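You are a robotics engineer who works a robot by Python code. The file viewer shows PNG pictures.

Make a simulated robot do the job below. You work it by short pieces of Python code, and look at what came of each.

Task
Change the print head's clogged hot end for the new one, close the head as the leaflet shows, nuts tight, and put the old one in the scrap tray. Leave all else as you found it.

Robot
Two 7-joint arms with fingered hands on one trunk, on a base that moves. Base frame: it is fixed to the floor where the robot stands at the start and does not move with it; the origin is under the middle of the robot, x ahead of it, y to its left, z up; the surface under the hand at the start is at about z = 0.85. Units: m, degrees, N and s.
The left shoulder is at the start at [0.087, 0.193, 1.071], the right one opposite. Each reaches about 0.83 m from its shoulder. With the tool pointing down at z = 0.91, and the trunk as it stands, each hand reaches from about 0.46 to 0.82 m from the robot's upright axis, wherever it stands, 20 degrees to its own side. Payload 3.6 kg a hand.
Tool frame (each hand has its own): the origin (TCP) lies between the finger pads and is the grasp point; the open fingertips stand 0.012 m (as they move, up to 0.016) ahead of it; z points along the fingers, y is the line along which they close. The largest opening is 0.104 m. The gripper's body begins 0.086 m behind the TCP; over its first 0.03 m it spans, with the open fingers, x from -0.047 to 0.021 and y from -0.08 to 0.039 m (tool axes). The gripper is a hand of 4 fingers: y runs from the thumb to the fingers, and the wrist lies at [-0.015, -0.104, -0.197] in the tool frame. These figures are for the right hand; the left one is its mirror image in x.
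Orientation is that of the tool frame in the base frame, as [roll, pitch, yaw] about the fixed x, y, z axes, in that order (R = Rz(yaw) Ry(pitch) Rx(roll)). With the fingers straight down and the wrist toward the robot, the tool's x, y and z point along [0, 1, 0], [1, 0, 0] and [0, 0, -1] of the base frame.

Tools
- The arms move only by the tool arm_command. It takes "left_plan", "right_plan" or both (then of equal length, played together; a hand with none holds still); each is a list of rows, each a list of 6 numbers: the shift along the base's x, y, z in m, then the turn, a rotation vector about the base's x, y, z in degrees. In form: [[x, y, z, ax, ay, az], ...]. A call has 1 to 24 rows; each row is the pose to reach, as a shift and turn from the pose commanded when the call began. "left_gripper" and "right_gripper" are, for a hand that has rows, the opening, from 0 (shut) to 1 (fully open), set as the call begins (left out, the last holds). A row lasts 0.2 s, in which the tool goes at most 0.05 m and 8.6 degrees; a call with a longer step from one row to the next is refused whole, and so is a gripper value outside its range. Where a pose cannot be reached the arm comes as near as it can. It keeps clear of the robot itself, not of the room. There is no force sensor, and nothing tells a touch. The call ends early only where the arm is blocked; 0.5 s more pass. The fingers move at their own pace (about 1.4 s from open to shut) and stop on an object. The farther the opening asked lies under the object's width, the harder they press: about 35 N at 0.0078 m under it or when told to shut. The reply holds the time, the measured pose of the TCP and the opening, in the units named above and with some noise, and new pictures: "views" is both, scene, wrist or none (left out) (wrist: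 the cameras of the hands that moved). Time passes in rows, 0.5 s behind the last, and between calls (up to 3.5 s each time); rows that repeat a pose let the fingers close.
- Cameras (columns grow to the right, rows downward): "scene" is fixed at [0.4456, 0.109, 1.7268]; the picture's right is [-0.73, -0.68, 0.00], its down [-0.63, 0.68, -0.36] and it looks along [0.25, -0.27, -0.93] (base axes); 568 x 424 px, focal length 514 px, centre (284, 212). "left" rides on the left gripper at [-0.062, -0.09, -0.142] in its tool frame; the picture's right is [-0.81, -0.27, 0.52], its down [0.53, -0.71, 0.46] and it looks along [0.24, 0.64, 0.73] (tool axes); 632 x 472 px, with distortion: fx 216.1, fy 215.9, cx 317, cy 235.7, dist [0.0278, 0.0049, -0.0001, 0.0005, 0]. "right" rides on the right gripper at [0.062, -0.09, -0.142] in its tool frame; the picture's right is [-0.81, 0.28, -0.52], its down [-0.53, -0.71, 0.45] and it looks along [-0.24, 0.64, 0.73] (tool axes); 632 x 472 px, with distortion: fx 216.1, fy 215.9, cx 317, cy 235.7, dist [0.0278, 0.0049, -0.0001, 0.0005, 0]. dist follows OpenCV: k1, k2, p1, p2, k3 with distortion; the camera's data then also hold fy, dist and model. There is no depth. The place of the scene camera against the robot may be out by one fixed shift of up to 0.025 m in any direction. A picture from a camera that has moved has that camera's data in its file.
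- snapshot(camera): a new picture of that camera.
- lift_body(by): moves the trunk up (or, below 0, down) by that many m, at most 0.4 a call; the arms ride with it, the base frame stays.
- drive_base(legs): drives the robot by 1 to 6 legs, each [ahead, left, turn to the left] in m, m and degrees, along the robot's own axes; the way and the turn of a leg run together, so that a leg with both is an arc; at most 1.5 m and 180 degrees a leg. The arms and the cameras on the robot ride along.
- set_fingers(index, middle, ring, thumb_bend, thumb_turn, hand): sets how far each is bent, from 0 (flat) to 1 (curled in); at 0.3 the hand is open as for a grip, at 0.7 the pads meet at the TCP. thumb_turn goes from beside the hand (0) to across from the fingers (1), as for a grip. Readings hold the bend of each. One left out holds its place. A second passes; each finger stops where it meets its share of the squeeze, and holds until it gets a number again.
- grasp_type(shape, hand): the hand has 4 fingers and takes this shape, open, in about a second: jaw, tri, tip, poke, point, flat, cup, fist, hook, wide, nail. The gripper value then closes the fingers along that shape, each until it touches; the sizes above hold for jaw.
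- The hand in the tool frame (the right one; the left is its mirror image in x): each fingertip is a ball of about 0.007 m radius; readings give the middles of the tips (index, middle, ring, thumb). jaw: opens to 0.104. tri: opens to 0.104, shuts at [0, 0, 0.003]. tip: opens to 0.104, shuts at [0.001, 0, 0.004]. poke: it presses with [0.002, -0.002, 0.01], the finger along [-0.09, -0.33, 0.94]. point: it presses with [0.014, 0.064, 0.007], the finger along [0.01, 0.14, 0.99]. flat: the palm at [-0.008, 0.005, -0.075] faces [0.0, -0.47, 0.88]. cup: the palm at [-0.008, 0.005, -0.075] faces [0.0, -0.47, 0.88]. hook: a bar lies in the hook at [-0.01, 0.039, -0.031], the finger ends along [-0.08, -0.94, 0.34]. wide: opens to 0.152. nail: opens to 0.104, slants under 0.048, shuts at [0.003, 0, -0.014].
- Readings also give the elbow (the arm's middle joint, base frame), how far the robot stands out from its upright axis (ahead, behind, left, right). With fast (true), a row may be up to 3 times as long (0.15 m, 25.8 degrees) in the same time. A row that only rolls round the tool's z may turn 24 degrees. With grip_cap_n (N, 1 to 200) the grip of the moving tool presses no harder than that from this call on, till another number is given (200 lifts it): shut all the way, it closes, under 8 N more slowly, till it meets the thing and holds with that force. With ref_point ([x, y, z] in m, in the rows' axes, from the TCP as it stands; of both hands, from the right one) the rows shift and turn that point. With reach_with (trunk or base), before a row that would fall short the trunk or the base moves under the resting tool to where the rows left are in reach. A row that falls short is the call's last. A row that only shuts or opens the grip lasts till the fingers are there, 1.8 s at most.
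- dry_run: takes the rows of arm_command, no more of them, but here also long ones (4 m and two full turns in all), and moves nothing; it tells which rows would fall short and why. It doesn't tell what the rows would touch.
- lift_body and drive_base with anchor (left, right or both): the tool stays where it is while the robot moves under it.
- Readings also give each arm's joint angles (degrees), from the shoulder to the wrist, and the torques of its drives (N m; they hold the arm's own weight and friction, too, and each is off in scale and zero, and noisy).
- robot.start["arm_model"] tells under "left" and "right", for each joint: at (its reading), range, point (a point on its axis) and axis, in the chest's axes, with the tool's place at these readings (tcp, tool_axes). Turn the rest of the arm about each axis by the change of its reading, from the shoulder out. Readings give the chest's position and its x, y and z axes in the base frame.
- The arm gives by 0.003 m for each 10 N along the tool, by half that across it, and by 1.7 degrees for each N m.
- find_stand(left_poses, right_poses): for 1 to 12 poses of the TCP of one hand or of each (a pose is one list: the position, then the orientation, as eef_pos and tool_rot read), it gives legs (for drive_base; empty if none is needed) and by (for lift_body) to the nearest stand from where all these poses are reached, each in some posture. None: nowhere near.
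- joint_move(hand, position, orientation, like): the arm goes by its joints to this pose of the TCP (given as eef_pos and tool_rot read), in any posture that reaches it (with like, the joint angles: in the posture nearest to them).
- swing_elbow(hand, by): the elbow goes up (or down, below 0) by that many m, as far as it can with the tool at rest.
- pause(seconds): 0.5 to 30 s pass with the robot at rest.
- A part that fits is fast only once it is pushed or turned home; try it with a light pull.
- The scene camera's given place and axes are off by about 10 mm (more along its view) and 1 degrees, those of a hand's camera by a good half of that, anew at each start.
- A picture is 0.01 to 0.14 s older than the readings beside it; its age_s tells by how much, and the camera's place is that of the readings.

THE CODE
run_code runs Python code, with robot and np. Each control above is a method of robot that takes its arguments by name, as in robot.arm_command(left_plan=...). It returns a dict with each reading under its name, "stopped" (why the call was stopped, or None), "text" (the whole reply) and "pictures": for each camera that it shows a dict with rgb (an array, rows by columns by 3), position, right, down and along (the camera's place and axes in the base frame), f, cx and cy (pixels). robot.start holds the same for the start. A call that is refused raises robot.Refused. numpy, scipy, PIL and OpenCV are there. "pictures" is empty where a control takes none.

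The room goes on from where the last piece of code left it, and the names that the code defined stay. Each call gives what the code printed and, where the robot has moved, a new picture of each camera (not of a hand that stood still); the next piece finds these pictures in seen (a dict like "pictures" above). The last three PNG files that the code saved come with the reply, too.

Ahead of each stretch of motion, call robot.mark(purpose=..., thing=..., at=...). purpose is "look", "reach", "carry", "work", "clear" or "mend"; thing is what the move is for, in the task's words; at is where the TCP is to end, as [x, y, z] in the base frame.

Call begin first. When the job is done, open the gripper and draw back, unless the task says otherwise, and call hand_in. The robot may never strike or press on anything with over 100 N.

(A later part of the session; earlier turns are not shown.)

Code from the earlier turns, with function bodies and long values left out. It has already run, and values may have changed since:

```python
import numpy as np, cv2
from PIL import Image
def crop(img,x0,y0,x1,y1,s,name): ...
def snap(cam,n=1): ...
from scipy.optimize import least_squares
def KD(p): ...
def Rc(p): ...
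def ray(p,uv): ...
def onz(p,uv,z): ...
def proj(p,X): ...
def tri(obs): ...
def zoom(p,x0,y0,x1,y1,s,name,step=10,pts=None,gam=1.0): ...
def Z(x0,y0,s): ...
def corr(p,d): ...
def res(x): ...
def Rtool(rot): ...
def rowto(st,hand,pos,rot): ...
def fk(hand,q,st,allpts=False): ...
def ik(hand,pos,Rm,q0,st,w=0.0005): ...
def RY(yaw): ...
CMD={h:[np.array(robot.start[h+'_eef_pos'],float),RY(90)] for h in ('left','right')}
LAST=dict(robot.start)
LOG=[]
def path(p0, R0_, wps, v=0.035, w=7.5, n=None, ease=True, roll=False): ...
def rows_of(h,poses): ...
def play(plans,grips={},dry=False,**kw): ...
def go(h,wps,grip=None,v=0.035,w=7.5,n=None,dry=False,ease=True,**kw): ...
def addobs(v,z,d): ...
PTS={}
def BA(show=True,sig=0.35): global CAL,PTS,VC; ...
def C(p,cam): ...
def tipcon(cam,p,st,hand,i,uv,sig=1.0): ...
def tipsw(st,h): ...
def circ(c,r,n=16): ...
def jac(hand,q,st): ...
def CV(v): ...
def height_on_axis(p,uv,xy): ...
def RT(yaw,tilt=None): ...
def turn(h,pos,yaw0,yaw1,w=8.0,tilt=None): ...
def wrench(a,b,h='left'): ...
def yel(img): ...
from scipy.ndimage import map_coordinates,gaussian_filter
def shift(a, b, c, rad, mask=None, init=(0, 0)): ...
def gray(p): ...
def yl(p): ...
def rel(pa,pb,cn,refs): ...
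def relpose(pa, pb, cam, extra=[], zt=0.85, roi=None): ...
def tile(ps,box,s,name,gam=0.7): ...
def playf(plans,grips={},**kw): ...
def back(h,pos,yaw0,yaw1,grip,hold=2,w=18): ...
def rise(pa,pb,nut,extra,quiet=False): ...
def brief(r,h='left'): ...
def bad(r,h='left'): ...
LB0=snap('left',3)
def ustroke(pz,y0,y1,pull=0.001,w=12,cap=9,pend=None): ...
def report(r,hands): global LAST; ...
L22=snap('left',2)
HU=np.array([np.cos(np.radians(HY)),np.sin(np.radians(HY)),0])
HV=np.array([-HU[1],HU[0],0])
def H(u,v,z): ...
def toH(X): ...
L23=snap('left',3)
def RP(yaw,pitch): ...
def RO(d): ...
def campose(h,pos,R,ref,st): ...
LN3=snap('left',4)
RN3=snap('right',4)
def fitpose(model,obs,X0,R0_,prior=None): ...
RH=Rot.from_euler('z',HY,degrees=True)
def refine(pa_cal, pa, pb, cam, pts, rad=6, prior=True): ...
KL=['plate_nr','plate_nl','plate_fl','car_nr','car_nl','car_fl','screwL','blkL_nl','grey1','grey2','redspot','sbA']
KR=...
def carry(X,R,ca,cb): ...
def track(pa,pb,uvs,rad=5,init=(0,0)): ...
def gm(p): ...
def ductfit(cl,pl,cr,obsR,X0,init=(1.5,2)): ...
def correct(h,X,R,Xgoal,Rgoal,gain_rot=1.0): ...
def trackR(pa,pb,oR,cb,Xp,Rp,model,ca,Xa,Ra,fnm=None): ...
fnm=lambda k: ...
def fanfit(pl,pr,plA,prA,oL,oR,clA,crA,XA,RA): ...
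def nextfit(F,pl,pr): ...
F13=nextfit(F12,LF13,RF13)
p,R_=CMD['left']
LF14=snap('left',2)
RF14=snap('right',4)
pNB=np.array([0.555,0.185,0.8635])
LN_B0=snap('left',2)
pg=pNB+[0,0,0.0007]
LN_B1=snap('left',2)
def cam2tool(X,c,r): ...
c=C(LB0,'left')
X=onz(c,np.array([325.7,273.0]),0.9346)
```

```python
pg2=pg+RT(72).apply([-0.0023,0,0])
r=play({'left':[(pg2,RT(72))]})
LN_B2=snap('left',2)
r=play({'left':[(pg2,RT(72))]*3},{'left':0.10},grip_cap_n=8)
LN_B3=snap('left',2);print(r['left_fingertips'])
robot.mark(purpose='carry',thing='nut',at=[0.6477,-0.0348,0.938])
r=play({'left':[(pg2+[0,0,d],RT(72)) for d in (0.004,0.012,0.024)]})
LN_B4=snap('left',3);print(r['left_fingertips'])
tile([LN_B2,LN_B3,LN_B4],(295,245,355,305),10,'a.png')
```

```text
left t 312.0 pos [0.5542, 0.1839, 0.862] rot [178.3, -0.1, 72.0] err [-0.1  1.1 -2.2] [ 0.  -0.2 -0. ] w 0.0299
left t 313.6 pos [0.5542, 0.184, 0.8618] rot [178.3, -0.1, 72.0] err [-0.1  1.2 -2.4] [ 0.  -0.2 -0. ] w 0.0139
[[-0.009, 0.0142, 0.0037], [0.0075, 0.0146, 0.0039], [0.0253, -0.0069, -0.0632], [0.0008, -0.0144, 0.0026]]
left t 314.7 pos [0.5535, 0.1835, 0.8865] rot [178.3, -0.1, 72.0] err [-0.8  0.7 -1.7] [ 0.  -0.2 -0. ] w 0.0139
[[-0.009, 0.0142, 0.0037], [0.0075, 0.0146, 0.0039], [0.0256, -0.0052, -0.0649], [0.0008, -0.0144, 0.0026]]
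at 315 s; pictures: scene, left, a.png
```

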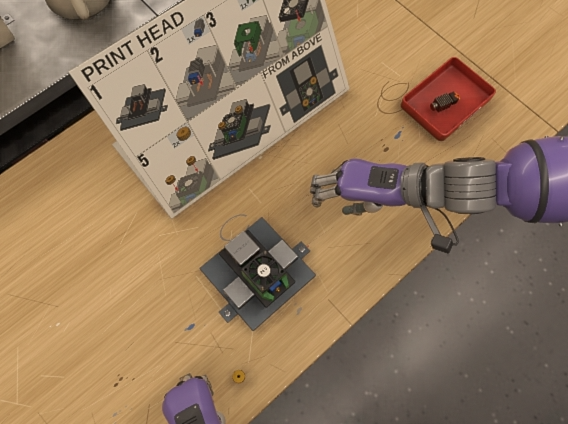

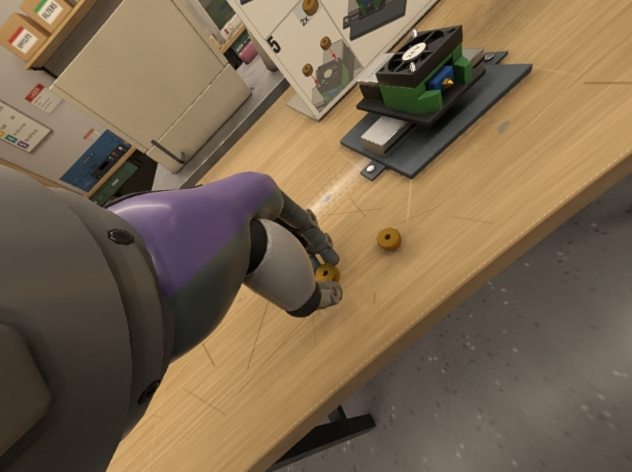

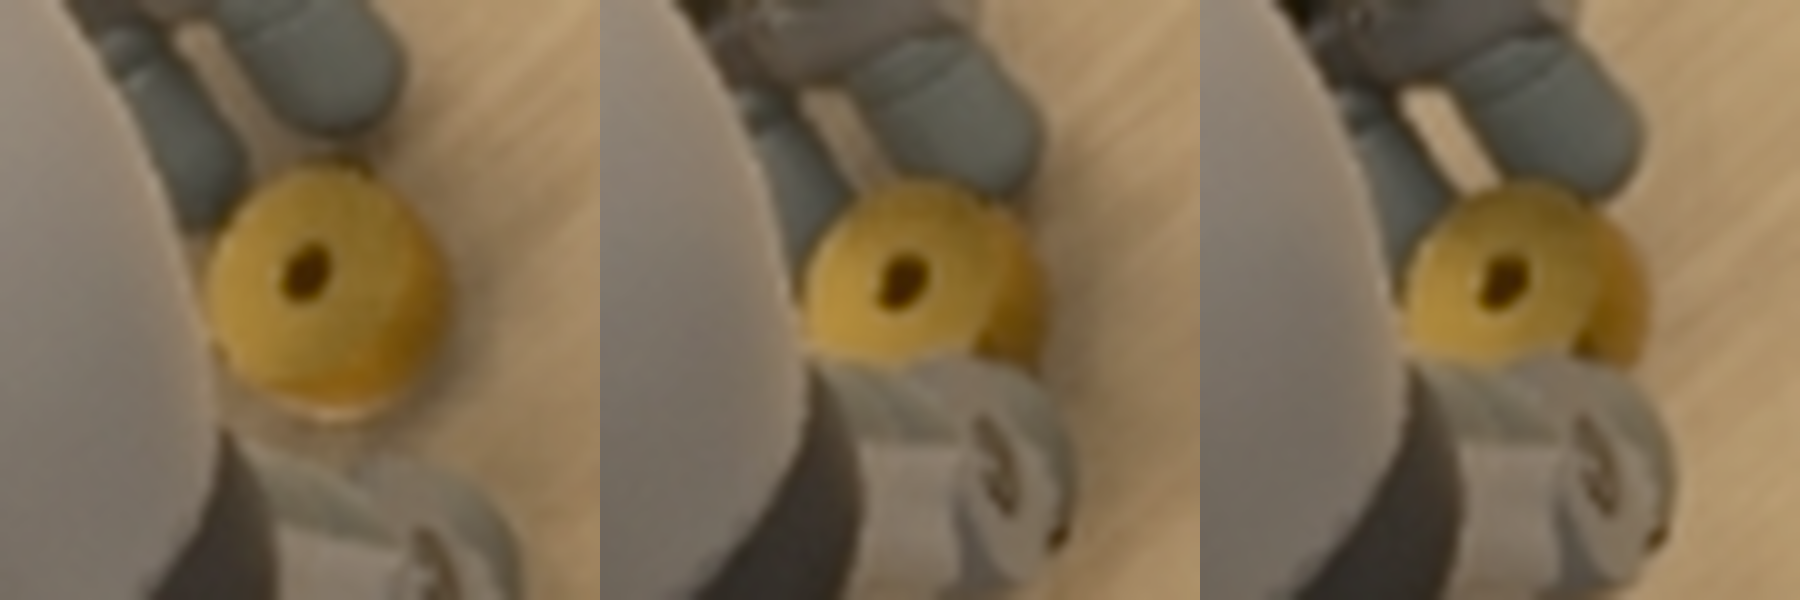

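```python
YB=80
pB=np.array([0.6475,-0.0355,0.9455])
r=go('left',[(np.array([0.575,0.14,0.935]),RT(73)),(np.array([0.62,0.03,0.962]),RT(77)),(pB+[-0.003,0.007,0.012],RT(YB)),(pB,RT(YB))],v=0.04)
LB5=snap('left',3);RB5=snap('right',4)
cr5=refine(CV('RN3'),RN3,RB5,'right',KR)
zoom(RB5,205,115,285,185,13,'b.png',gam=0.6,pts=proj(cr5,[PTS['stB'],np.r_[PTS['stB'][:2],0.9316],np.r_[PTS['stB'][:2],0.9442]]))
c=C(LB5,'left')
zoom(LB5,240,170,440,370,5,'a.png',step=20,gam=0.6,pts=proj(c,[PTS[k] for k in PTS if k[:2] not in('hs','po','ra','n_','sb','nu')]))
```

```text
left t 316.8 pos [0.6474, -0.0362, 0.9449] rot [178.5, 0.0, 79.7] err [-0.1 -0.7 -0.6] [-0.  -0.  -0.3] w 0.0135
right n 11 of 14 med px 0.08 [ 0.1  -0.41 -0.06 -0.03 -0.   -0.01]
at 317 s; pictures: scene, left, b.png, a.png
```

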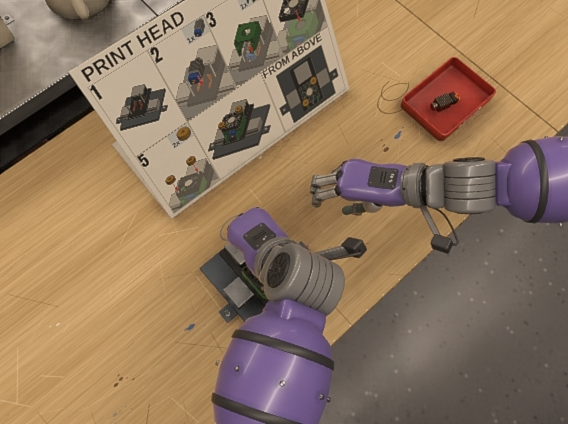

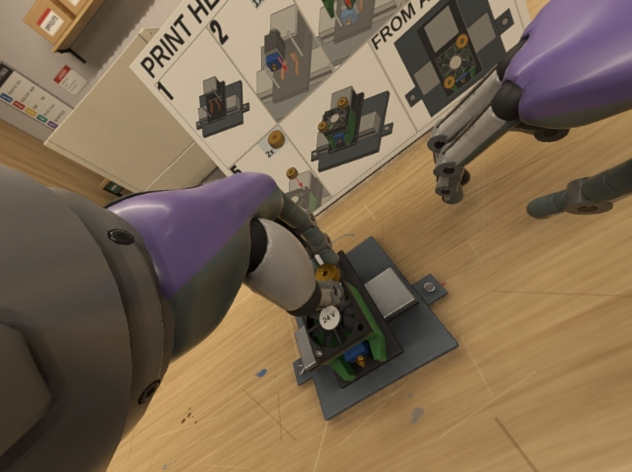

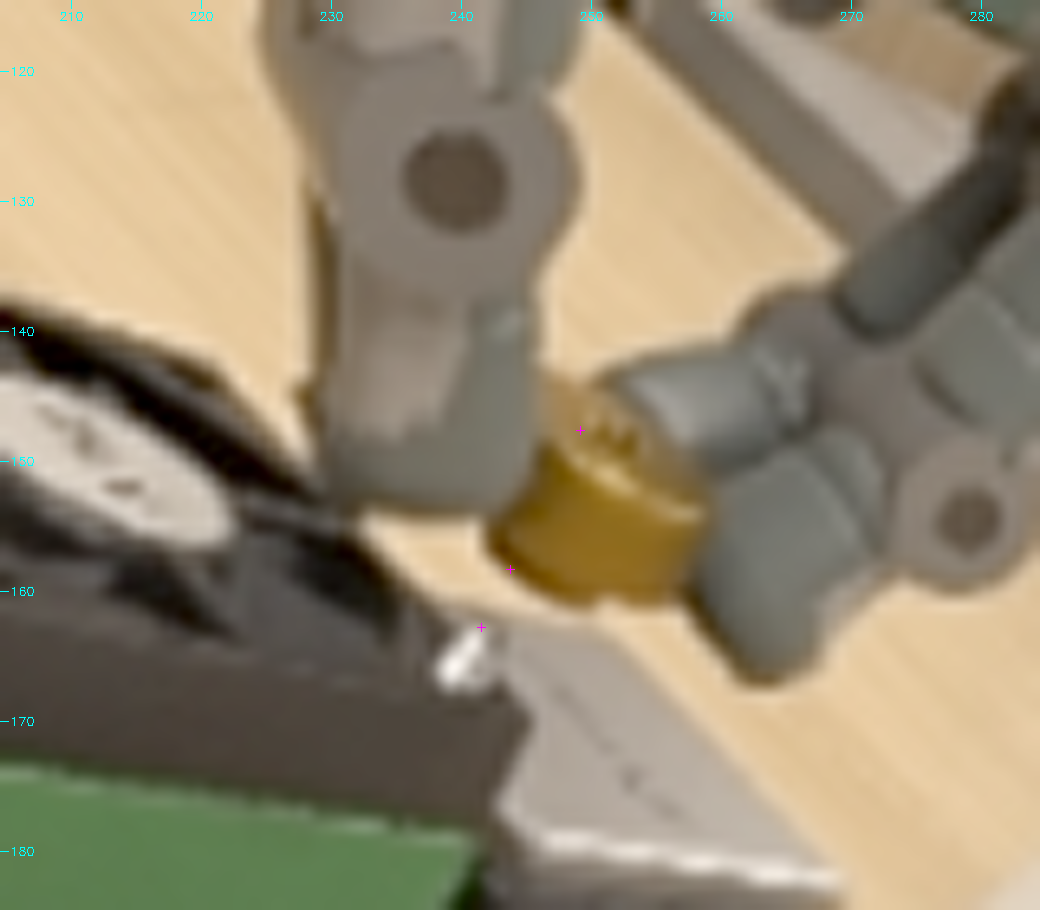

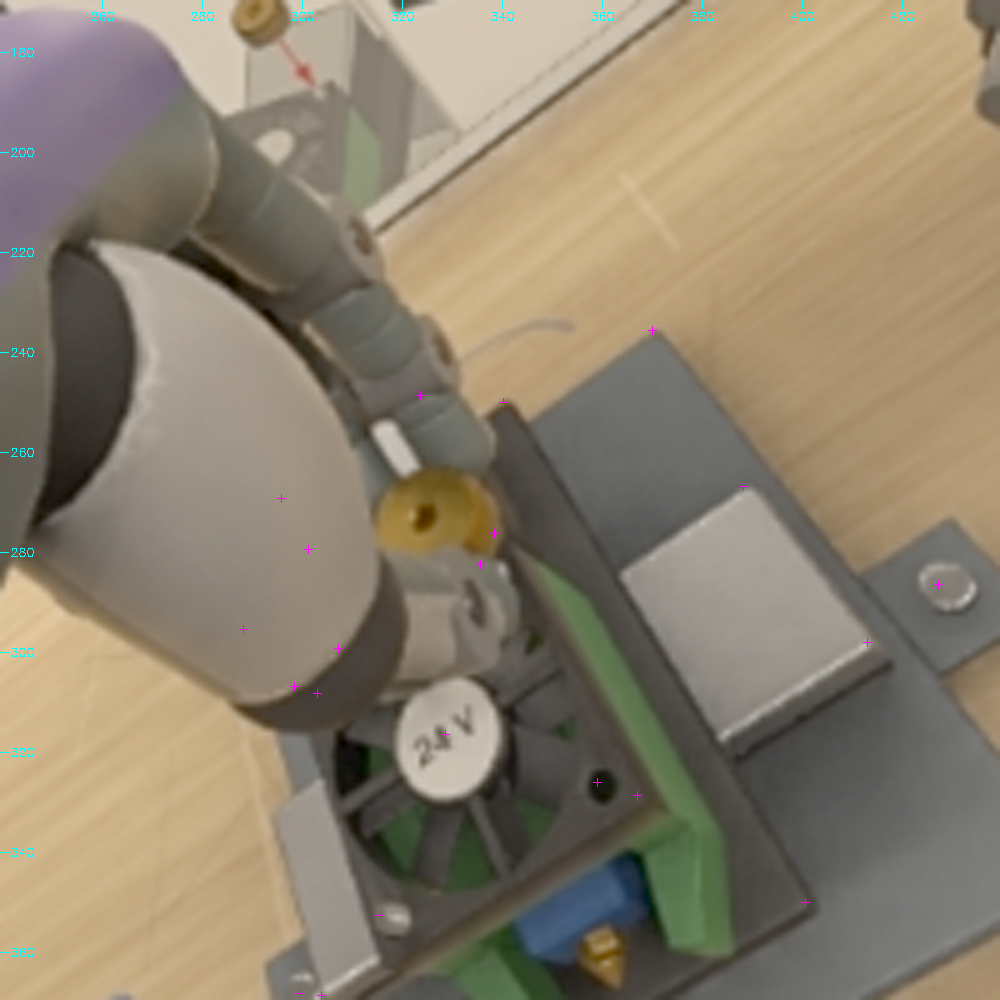

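```python
clF14=refine(CV('LN3'),LN3,LF14,'left',KL)
def planematch(ra,ca,pb,cb,X,rad=0.005):
    n=9;ys,xs=np.mgrid[-n:n+1,-n:n+1];m=xs**2+ys**2<=n*n;G=X+np.c_[xs[m],ys[m],0*xs[m]]*rad/n
    ua=proj(ca,G);ub=proj(cb,G);ga,gb=gray(ra),gray(pb);A_=map_coordinates(ga,ua.T[::-1],order=3)
    def f(t):
        B=map_coordinates(gb,(ub+t).T[::-1],order=3);M=np.c_[B,np.ones_like(B)]
        return M@np.linalg.lstsq(M,A_,rcond=None)[0]-A_
    s=least_squares(f,np.array([.01,.01]));return proj(cb,X)[0]+s.x,np.sqrt((s.fun**2).mean())/A_.std(),s.x
KP=[('hub',0.010),('hole_nr',0.0042),('plate_fr',.006),('plate_nr',.006),('plate_nl',.006),('plate_fl',.006),('screwR',.008),('screwL',.008),('blkR_fr',.005),('blkR_nr',.005),('blkL_nl',.005),('car_nr',.005),('car_nl',.005),('grey1',.012),('blue',.012),('hole_fl',.0042)]
def pnp(pb,refs,cam='left',verbose=False):
    B_=C(pb,cam);Xs=[];us=[];nm=[]
    for ra,ca in refs:
        for k,rad in KP:
            X=PTS[k];ua=proj(ca,X)[0];ub=proj(B_,X)[0]
            if not(15<ua[0]<617 and 15<ua[1]<457 and 15<ub[0]<617 and 15<ub[1]<457):continue
            u,q,d=planematch(ra,ca,pb,B_,X,rad)
            if verbose:print(k,np.round(d,2),round(q,2))
            if q<0.42 and np.linalg.norm(d)<3.5: Xs.append(X);us.append(u);nm.append(k)
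    Xs=np.array(Xs);us=np.array(us)
    s=least_squares(lambda d:np.r_[(proj(corr(B_,d),Xs)-us).ravel()/0.25,d[:3]/0.001,d[3:]/np.radians(0.25)],np.zeros(6),loss='soft_l1',x_scale=1e-3)
    print('pnp',nm,'med px',np.round(np.median(abs(s.fun[:-6]))*0.25,2),np.round(s.x*[1000,1000,1000,57.3,57.3,57.3],2))
    return corr(B_,s.x)
REFS=[(LF14,clF14)]
cl5=pnp(LB5,REFS,verbose=True)
zoom(LB5,305,255,345,295,22,'a.png',gam=0.6,pts=proj(cl5,[np.r_[PTS['stB'][:2],z_] for z_ in (0.940,0.942,0.944,0.946)]))
zoom(RB5,235,138,265,170,28,'b.png',gam=0.6,pts=proj(cr5,[np.r_[PTS['stB'][:2],z_] for z_ in (0.922,0.927,0.940,0.942,0.944,0.946)]))
```

```text
left n 10 of 12 med px 0.09 [-0.44 -0.84  1.26 -0.06  0.02  0.08]
hub [0.58 0.95] 0.39
hole_nr [1.1  0.63] 0.28
plate_fr [-2.82  2.83] 0.44
plate_nr [3.74 1.4 ] 0.39
plate_nl [3.57 0.47] 0.49
plate_fl [2.56 2.18] 0.84
screwR [-1.64 -1.27] 0.86
screwL [0.89 0.94] 0.9
blkR_fr [1.25 0.47] 0.44
blkR_nr [1.42 0.8 ] 0.45
blkL_nl [ 2.35 -0.06] 0.69
car_nr [2.57 0.7 ] 0.3
car_nl [2.32 0.46] 0.39
grey1 [1.37 1.77] 0.33
hole_fl [-1.41 -3.26] 0.4
pnp ['hub', 'hole_nr', 'car_nr', 'car_nl', 'grey1'] med px 0.39 [ 0.01 -0.1   0.38  0.07 -0.25  0.05]
at 317 s; pictures: a.png, b.png
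```

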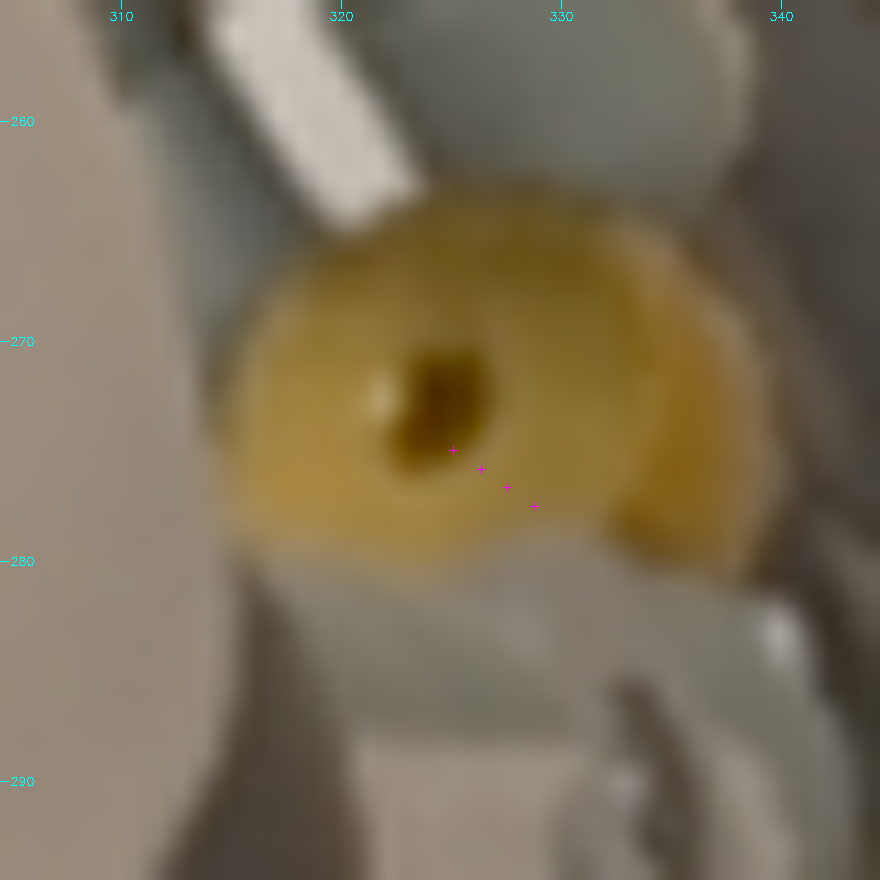

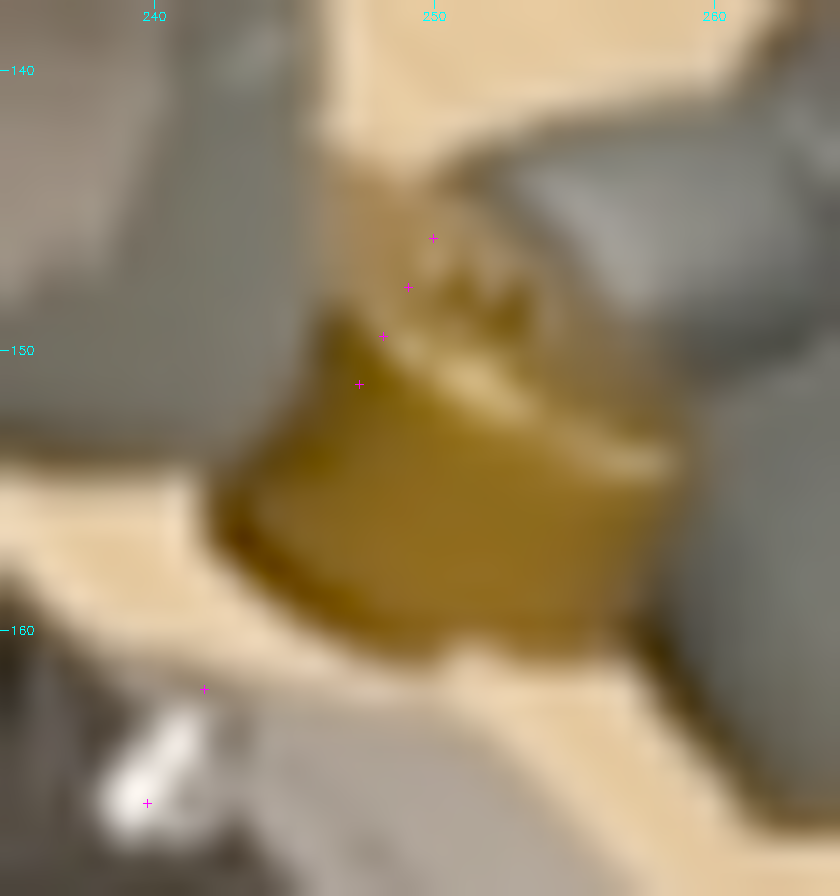

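```python
def crops(p,c,keys,name,r=10,s=16,gam=0.6):
    ims=[];org={}
    for k in keys:
        X=PTS[k] if isinstance(k,str) else k;u=proj(c,X)[0];x0,y0=int(round(u[0]))-r,int(round(u[1]))-r
        im=p['rgb'][y0:y0+2*r,x0:x0+2*r].astype(float);im=(im-im.min())/(im.max()-im.min())
        im=cv2.resize((255*im**gam).astype(np.uint8),None,fx=s,fy=s,interpolation=cv2.INTER_CUBIC).copy()
        cv2.drawMarker(im,(int((u[0]-x0+.5)*s),int((u[1]-y0+.5)*s)),(255,0,255),cv2.MARKER_CROSS,11,1);cv2.putText(im,str(k),(4,14),0,0.5,(0,255,255),1)
        i=len(ims);org[k]=(x0,y0,(i%4)*2*r*s,(i//4)*2*r*s);ims.append(im)
    ims+=[np.zeros_like(ims[0])]*((-len(ims))%4)
    Image.fromarray(np.vstack([np.hstack(ims[i:i+4]) for i in range(0,len(ims),4)])).save(name)
    return lambda k,X,Y:np.array([org[k][0]+(X-org[k][2])/s-.5,org[k][1]+(Y-org[k][3])/s-.5])
rd=crops(LB5,C(LB5,'left'),['hub','hole_nr','stA','plate_fr','plate_nr','plate_nl','screwR','screwL','blkR_fr','blkR_nr','car_nr','car_nl'],'a.png',r=12,s=14)
```

```text
at 317 s; pictures: a.png
```

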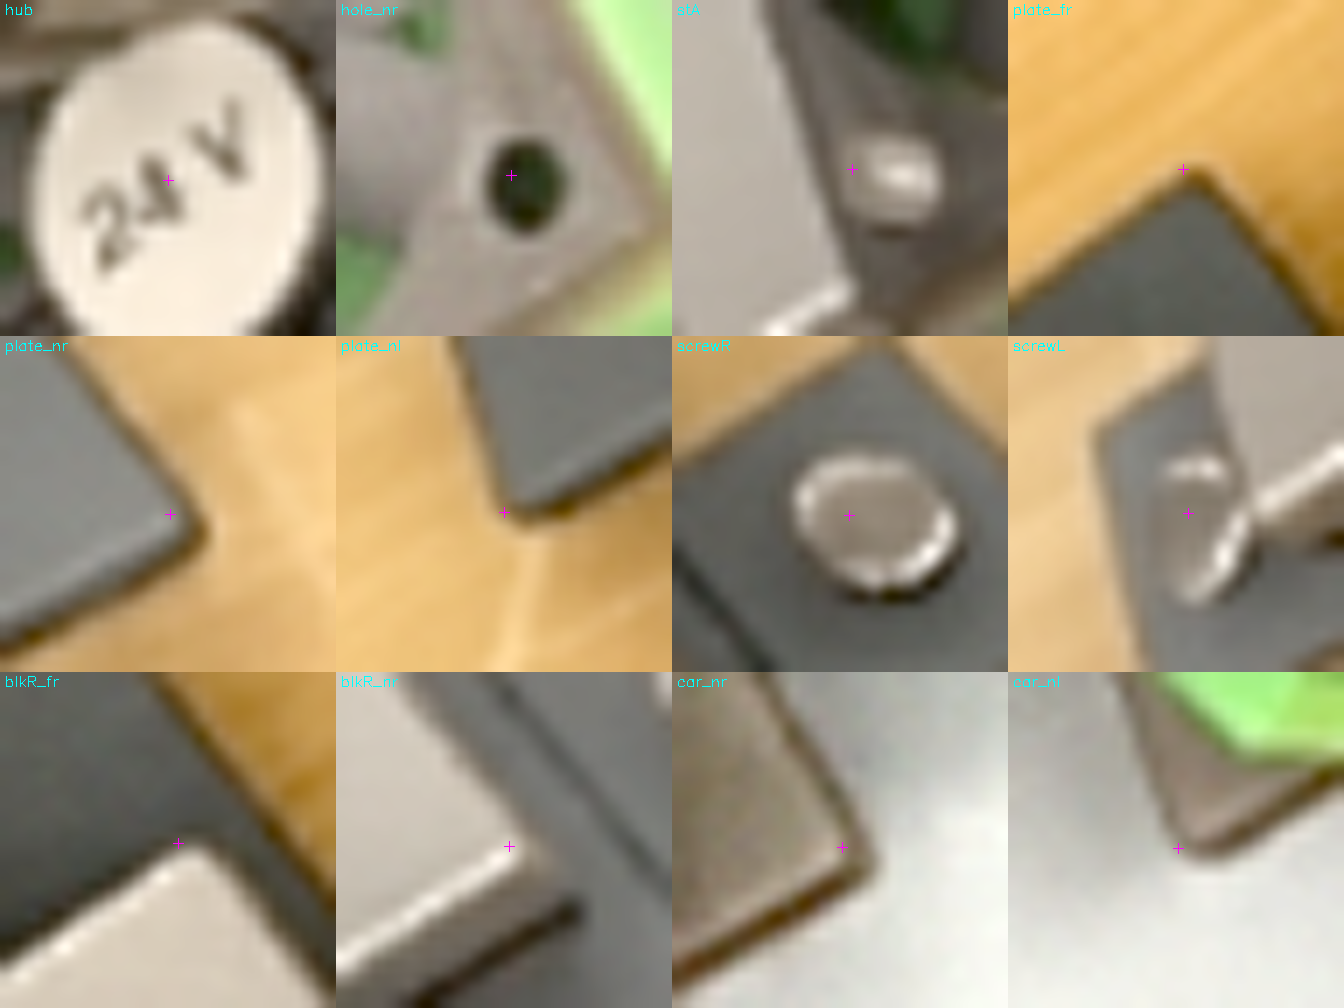

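```python
def pnpm(p,obs,cam='left'):
    B_=C(p,cam);Xs=np.array([PTS[k] for k in obs]);us=np.array(list(obs.values()))
    s=least_squares(lambda d:np.r_[(proj(corr(B_,d),Xs)-us).ravel()/0.3,d[:3]/0.001,d[3:]/np.radians(0.25)],np.zeros(6),loss='soft_l1',x_scale=1e-3)
    print('res',np.round(s.fun[:-6]*0.3,1).tolist(),np.round(s.x*[1000,1000,1000,57.3,57.3,57.3],2))
    return corr(B_,s.x)
obs5={k:rd(k,*v) for k,v in dict(hub=(176,190),hole_nr=(526,185),plate_fr=(1196,170),plate_nr=(190,520),plate_nl=(518,515),screwR=(874,520),screwL=(1200,528),blkR_fr=(198,840),blkR_nr=(532,852),car_nr=(868,855),car_nl=(1192,852)).items()}
cl5=pnpm(LB5,obs5)
uL=np.array([324.5,273.1]);uR=np.array([251.7,148.2])
XN,res=tri([(cl5,uL),(cr5,uR)]);print(toH(XN),res,np.round(XN,4),cam2tool(XN,cl5,LAST))
for z_ in (0.943,0.944,0.945,0.946): print(z_,toH(onz(cl5,uL,z_)),toH(onz(cr5,uR,z_)))
# the same on the bench, as held
c=C(LN_B3,'left');Xb=onz(c,np.array([325.0,272.7]),0.8631);print('bench range',np.linalg.norm(Xb-c['position']),'now',np.linalg.norm(XN-cl5['position']))
```

```text
res [0.4, -0.3, 0.1, -0.2, 0.1, -0.1, 0.3, 0.2, 0.0, 0.2, -0.4, -0.1, 0.1, -0.8, -0.3, 0.4, -0.3, -0.1, -0.5, 0.0, 0.1, 0.3] [-0.2  -0.41  0.64 -0.09 -0.18  0.03]
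[ 22.8 -20.  944.3] [array([ 0. , -0.3]), array([-0.3, -0.1])] [ 0.6495 -0.0359  0.9443] [0.7 2.  0.7]
0.943 [ 23.4 -19.4 943. ] [ 26.4 -16.7 943. ]
0.944 [ 22.7 -19.7 944. ] [ 23.9 -19.2 944. ]
0.945 [ 22.  -20.1 945. ] [ 21.4 -21.7 945. ]
0.946 [ 21.3 -20.4 946. ] [ 18.9 -24.2 946. ]
bench range 0.1808790967279887 now 0.18132766125423283
at 317 s; pictures: none, as the robot has not moved
```

```python
p,R_=CMD['left'];p2=p+HU*(-0.0029)+HV*(-0.0002)
r=play({'left':[(p2-[0,0,0.001],R_),(p2-[0,0,0.0025],R_)]})
LB6=snap('left',3);RB6=snap('right',4)
KL80=list(obs5)
def nutfix(pl,pr,A,keys,rad=4):
    cl_=refine(A['cl'],A['pl'],pl,'left',keys);cr_=refine(CV('RN3'),RN3,pr,'right',KR)
    s,q=shift(gray(A['pl']),gray(pl),A['uL'],6);uL=A['uL']+s
    Xp,_=carry(A['X'],RH,A['cl'],cl_);i=proj(cr_,Xp)[0]-proj(A['cr'],A['X'])[0]
    s2,q2=shift(yl(A['pr']),yl(pr),A['uR']+[-1.5,4],8,init=i);uR=A['uR']+s2
    X,res=tri([(cl_,uL),(cr_,uR)])
    print('in hand',np.round(s,2),round(q,2),'right',np.round(s2,2),round(q2,2),'carry',toH(Xp),'tri',toH(X),res)
    return dict(pl=pl,pr=pr,cl=cl_,cr=cr_,uL=uL,uR=uR,X=X)
N5=dict(pl=LB5,pr=RB5,cl=cl5,cr=cr5,uL=uL,uR=uR,X=XN)
N6=nutfix(LB6,RB6,N5,KL80)
zoom(RB6,230,138,265,173,25,'b.png',gam=0.6,pts=proj(N6['cr'],[np.r_[PTS['stB'][:2],z_] for z_ in (0.922,0.927,0.938,0.940,0.942)]))
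```

```text
left t 317.5 pos [0.6444, -0.0346, 0.9414] rot [178.4, 0.2, 79.6] err [-0.2  0.9 -1.6] [-0.2 -0.1 -0.4] w 0.0132
left n 9 of 11 med px 0.06 [ 0.46 -0.51  0.83 -0.02 -0.06 -0.05]
right n 11 of 14 med px 0.03 [ 0.03 -0.26  0.03  0.    0.01 -0.01]
in hand [0.04 0.48] 0.17 right [-4.39  0.89] 0.26 carry [ 19.7 -19.5 942. ] tri [ 19.6 -19.2 941.5] [array([ 0. , -0.2]), array([-0.1, -0. ])]
at 318 s; pictures: scene, left, b.png
```

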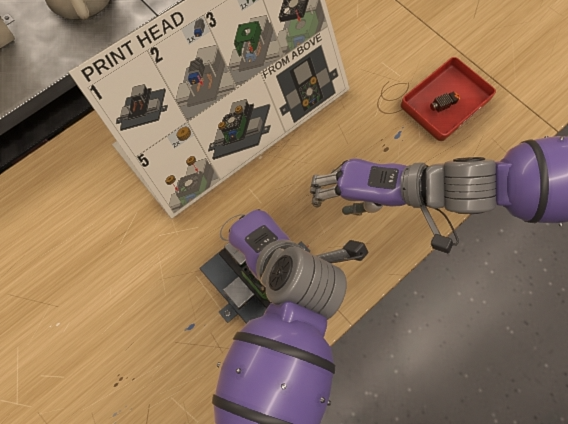

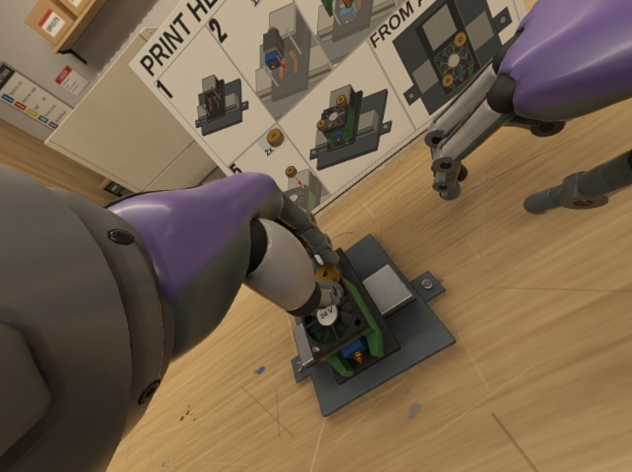

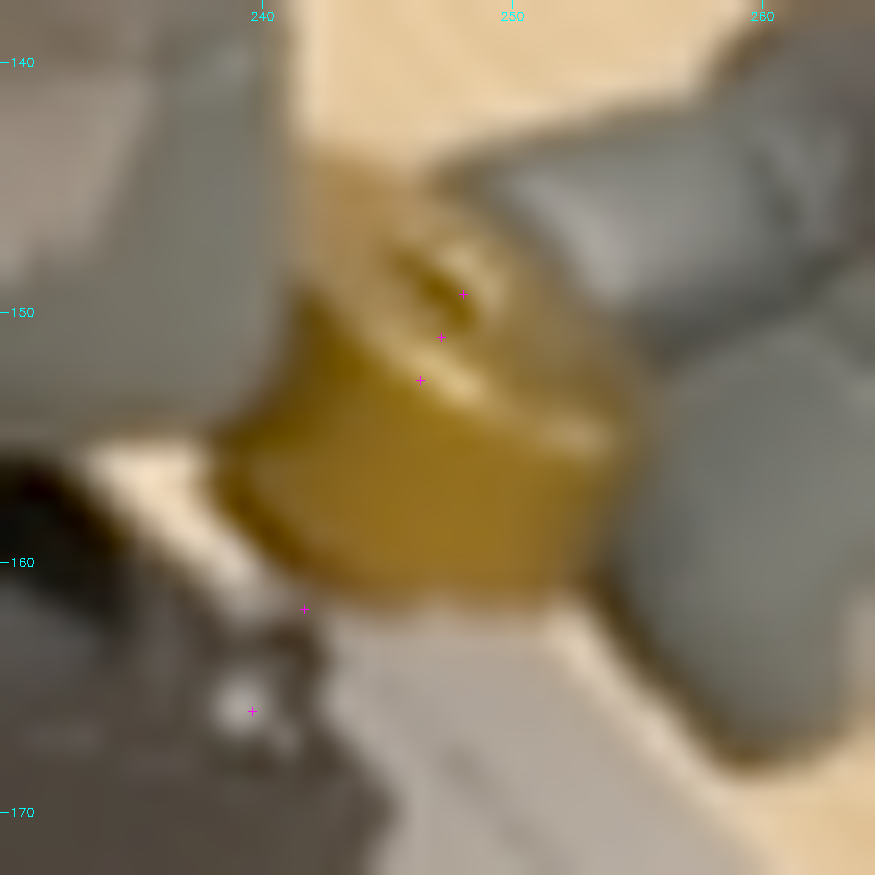

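```python
def nutov(p,c,X,box,s,name,ax=(0,0,1),R1=0.009,h1=0.0085,R2=0.006,h2=0.0126):
    zoom(p,*box,s,name,gam=0.6);im=np.array(Image.open(name)).copy();ax=np.array(ax,float);ax/=np.linalg.norm(ax);e1=np.cross([0,1,0],ax);e1/=np.linalg.norm(e1);e2=np.cross(ax,e1)
    t=np.linspace(0,2*np.pi,60)
    for rr,hh,col in((R1,0,(255,0,255)),(0.002,0,(255,0,255)),(R1,h1,(0,255,255)),(R2,h2,(255,0,0))):
        u=proj(c,X-ax*hh+rr*(np.outer(np.cos(t),e1)+np.outer(np.sin(t),e2)))
        for a in u: cv2.circle(im,(int((a[0]-box[0]+.5)*s),int((a[1]-box[1]+.5)*s)),1,col,-1)
    Image.fromarray(im).save(name)
nutov(RB5,cr5,XN,(235,136,265,168),26,'b.png')
nutov(LB6,N6['cl'],N6['X'],(308,256,346,292),22,'a.png')
c=C(LN_B2,'left');nutov(LN_B2,c,onz(c,np.array([325.2,271.7]),0.8631),(308,256,346,292),22,'c.png')
```

```text
at 318 s; pictures: b.png, a.png, c.png
```

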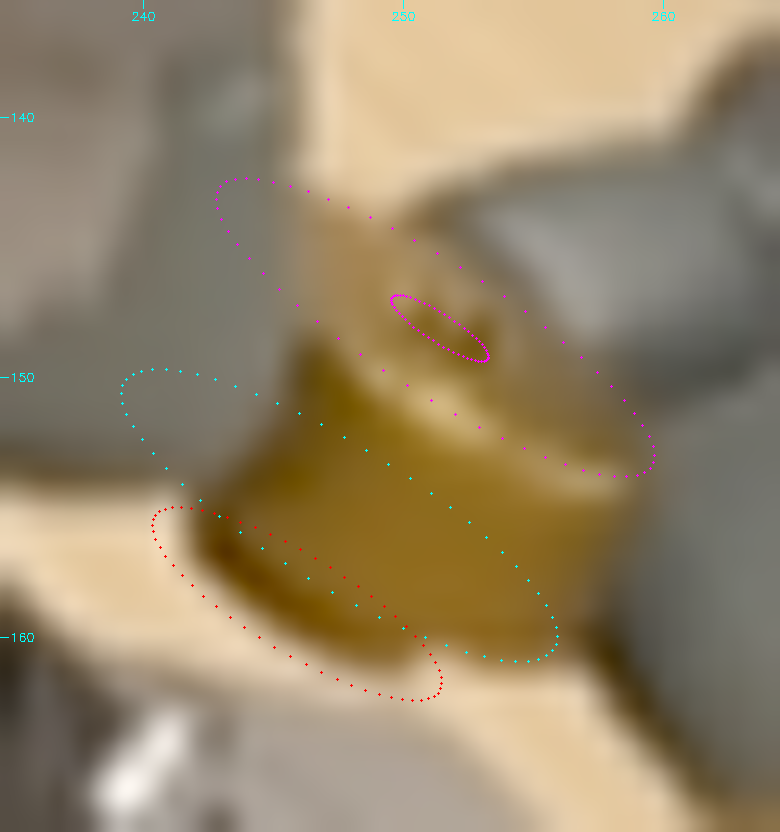

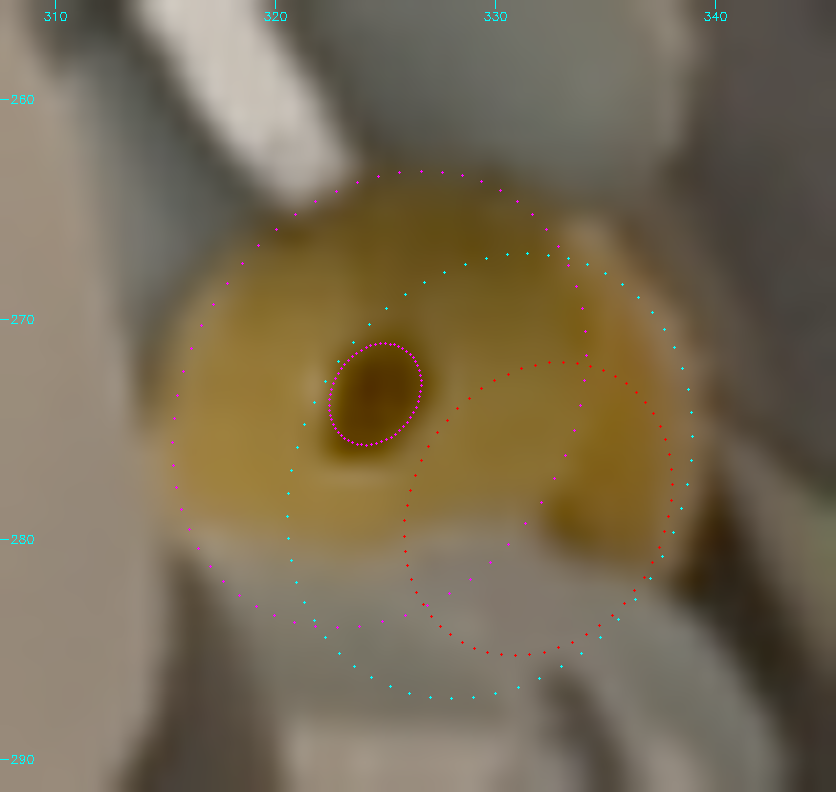

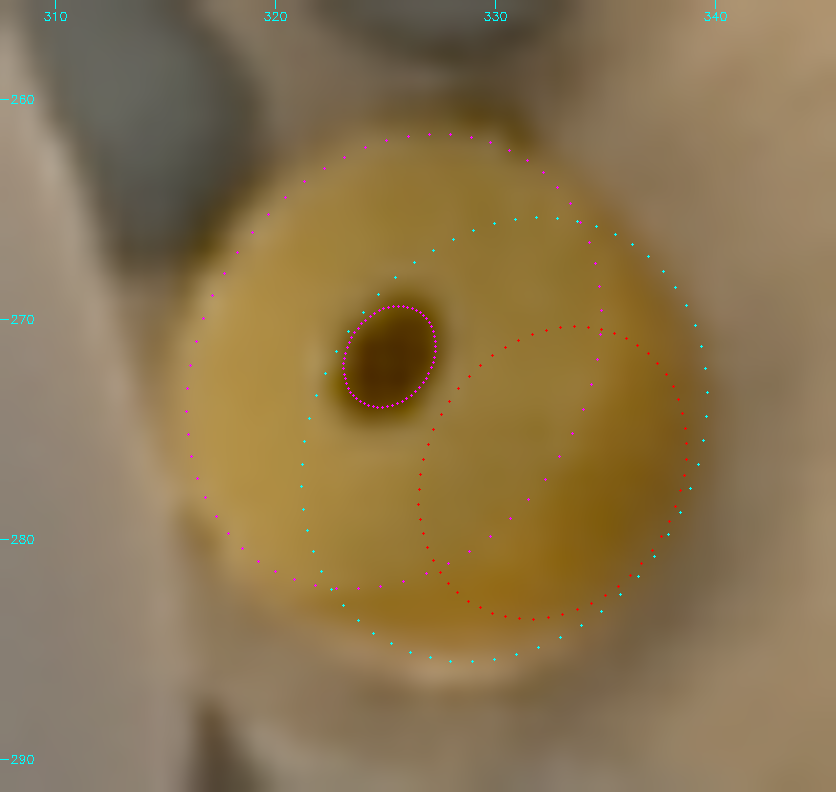

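```python
r0=dict(LAST);p,R_=CMD['left'];p2=p+HV*(-0.0007)+HU*0.0001
r=play({'left':[(p2-[0,0,d],R_) for d in (0.001,0.0025,0.004,0.0055)]})
print(wrench(r,r0))
LB7=snap('left',3);RB7=snap('right',4)
N7=nutfix(LB7,RB7,N6,KL80)
nutov(RB7,N7['cr'],N7['X'],(228,140,262,174),24,'b.png',R2=0.005,h2=0.012)
tile([LB6,LB7],(305,252,350,297),16,'a.png')
```

```text
left t 318.7 pos [0.6456, -0.0359, 0.9367] rot [178.4, 0.2, 79.6] err [ 1.   0.3 -0.8] [-0.2 -0.1 -0.4] w 0.0133
[ 4.95 -4.13 -1.03  0.65  0.99  0.17]
left n 9 of 11 med px 0.07 [-0.15 -1.23  0.1   0.04 -0.01  0.01]
right n 11 of 14 med px 0.04 [ 0.13 -0.27 -0.02 -0.01 -0.   -0.  ]
in hand [-0.37 -0.09] 0.19 right [-1.07  4.46] 0.27 carry [ 19.9 -20.2 936.7] tri [ 19.8 -20.2 937.2] [array([ 0. , -0.2]), array([-0.2, -0. ])]
at 319 s; pictures: scene, left, b.png, a.png
```

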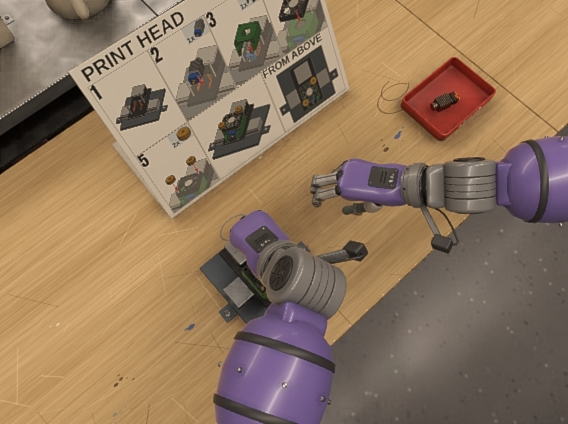

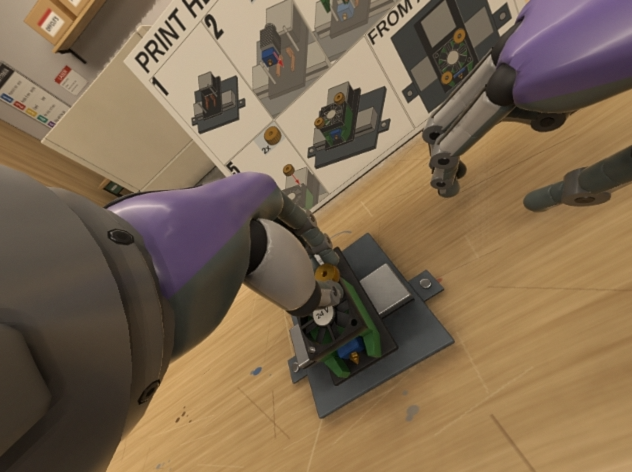

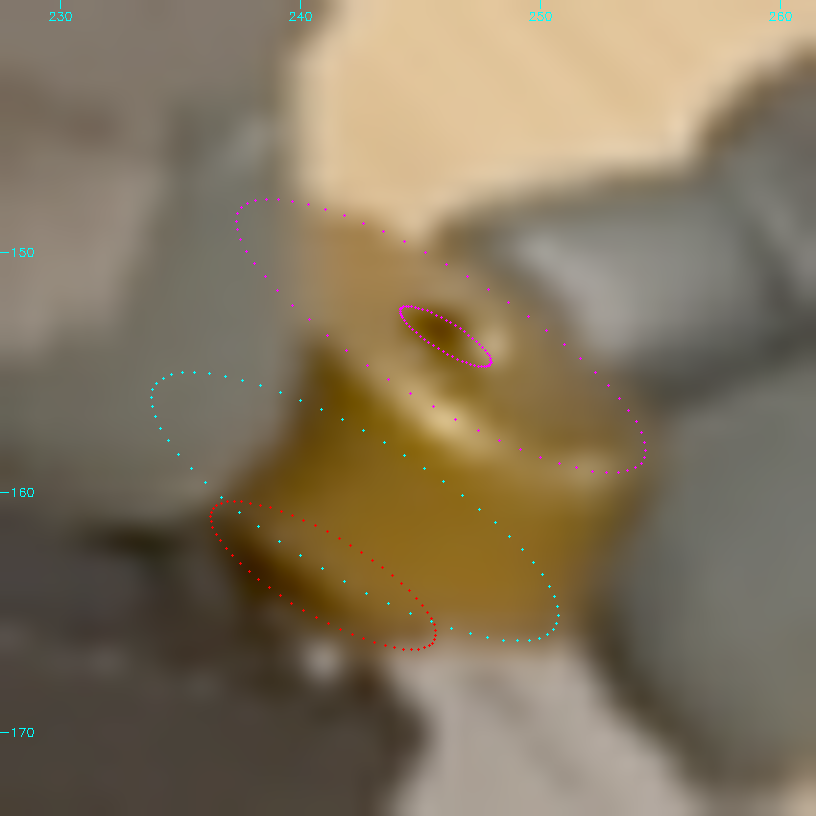

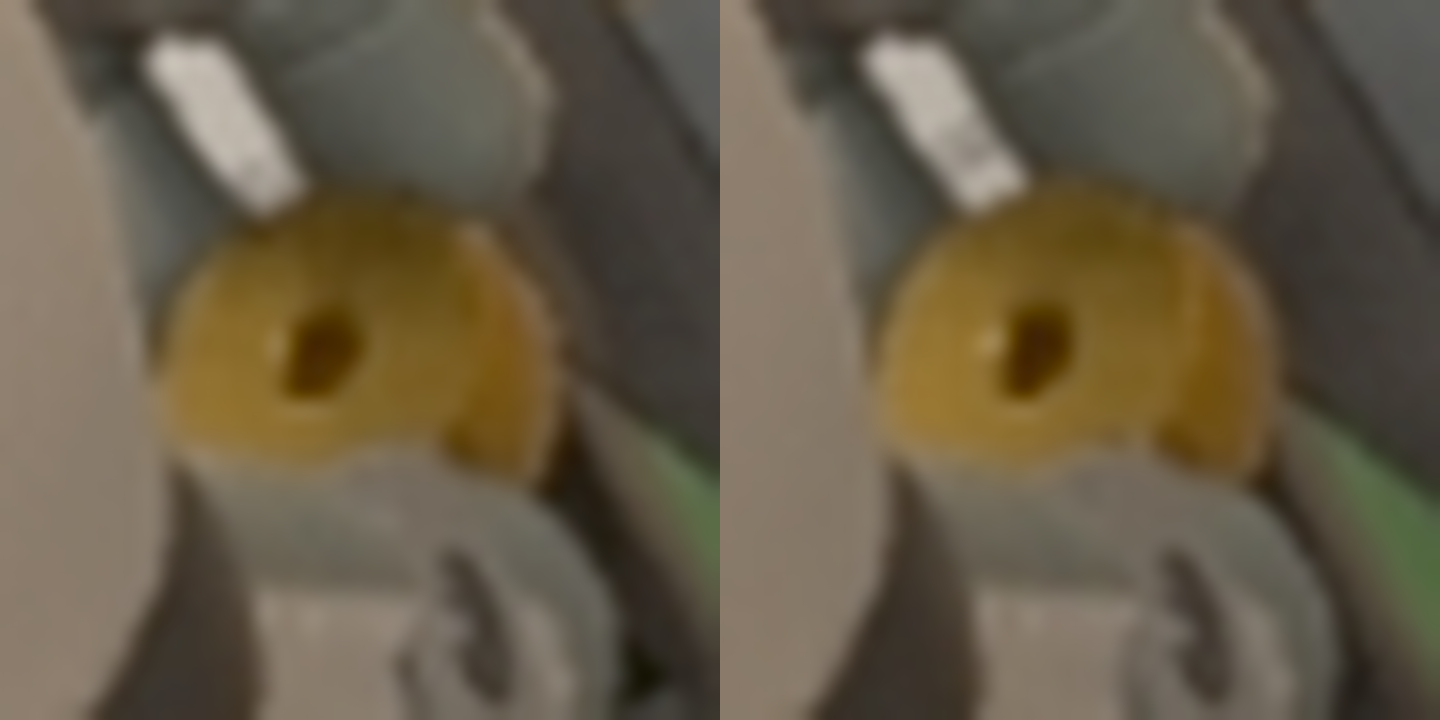

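```python
def turn_axis(yaw0,yaw1,off,dz,w=10.0,dxy=(0,0)):
    p0=CMD['left'][0].copy();off=np.array([off[0],off[1],0.]);ax=p0+RY(yaw0).apply(off)
    n=int(np.ceil(abs(yaw1-yaw0)/w+1));sp=np.ones(n);sp[0]=sp[-1]=0.5;s=np.cumsum(sp)/sp.sum()
    return [(ax-RY(yaw0+f*(yaw1-yaw0)).apply(off)+[f*dxy[0],f*dxy[1],dz*min(1,0.5+2*f)],RT(yaw0+f*(yaw1-yaw0))) for f in s]
robot.mark(purpose='work',thing='nut',at=[0.6472,-0.035,0.9366])
r0=dict(LAST)
r=playf({'left':turn_axis(80,-2,(0.0005,0.0016),-0.0011,w=9,dxy=(0.0006,0))})
print(r['left_fingertips'])
LB8=snap('left',3);RB8=snap('right',4)
cl8=refine(CV('LN3'),LN3,LB8,'left',KL);cr8=refine(CV('RN3'),RN3,RB8,'right',KR)
s,q=shift(gray(LB7),gray(LB8),N7['uL'],6);print(s,q);uL8=N7['uL']+s
clB0=refine(CV('LN3'),LN3,LB0,'left',KL)
ax=np.r_[PTS['nutB'][:2],0]
def onaxis(c,u,axy):
    s=least_squares(lambda z:(proj(c,np.r_[axy[:2],z[0]])[0]-u),[0.935],x_scale=1e-3);return round(s.x[0]*1000,2),np.round(s.fun,2)
print('orig',onaxis(clB0,np.array([325.7,273.0]),ax),'now',onaxis(cl8,uL8,ax))
nutov(RB8,cr8,np.r_[ax[:2],0.9372],(222,134,268,178),18,'b.png',R2=0.005,h2=0.012)
tile([LB0,LB8],(300,247,355,302),13,'a.png')
```

```text
left t 321.2 pos [0.6473, -0.0363, 0.9349] rot [178.3, -0.2, -2.2] err [ 0.8 -2.  -1.5] [-0.2 -0.2 -0.2] w 0.0141
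[[-0.0086, 0.0141, 0.0041], [0.0088, 0.0143, 0.0039], [0.0249, -0.0044, -0.0658], [0.0003, -0.0128, 0.0032]]
left n 8 of 12 med px 0.17 [ 0.04 -0.81 -1.58  0.1  -0.02  0.05]
right n 11 of 14 med px 0.06 [ 0.   -0.24  0.02 -0.01  0.02 -0.01]
[-1.41592485 -0.18683475] 0.60885906
left n 8 of 12 med px 0.12 [ 0.59  1.14 -0.69 -0.02  0.05  0.02]
orig (np.float64(934.86), array([-0.14,  0.2 ])) now (np.float64(937.51), array([ 0.42, -0.61]))
at 321 s; pictures: scene, left, b.png, a.png
```

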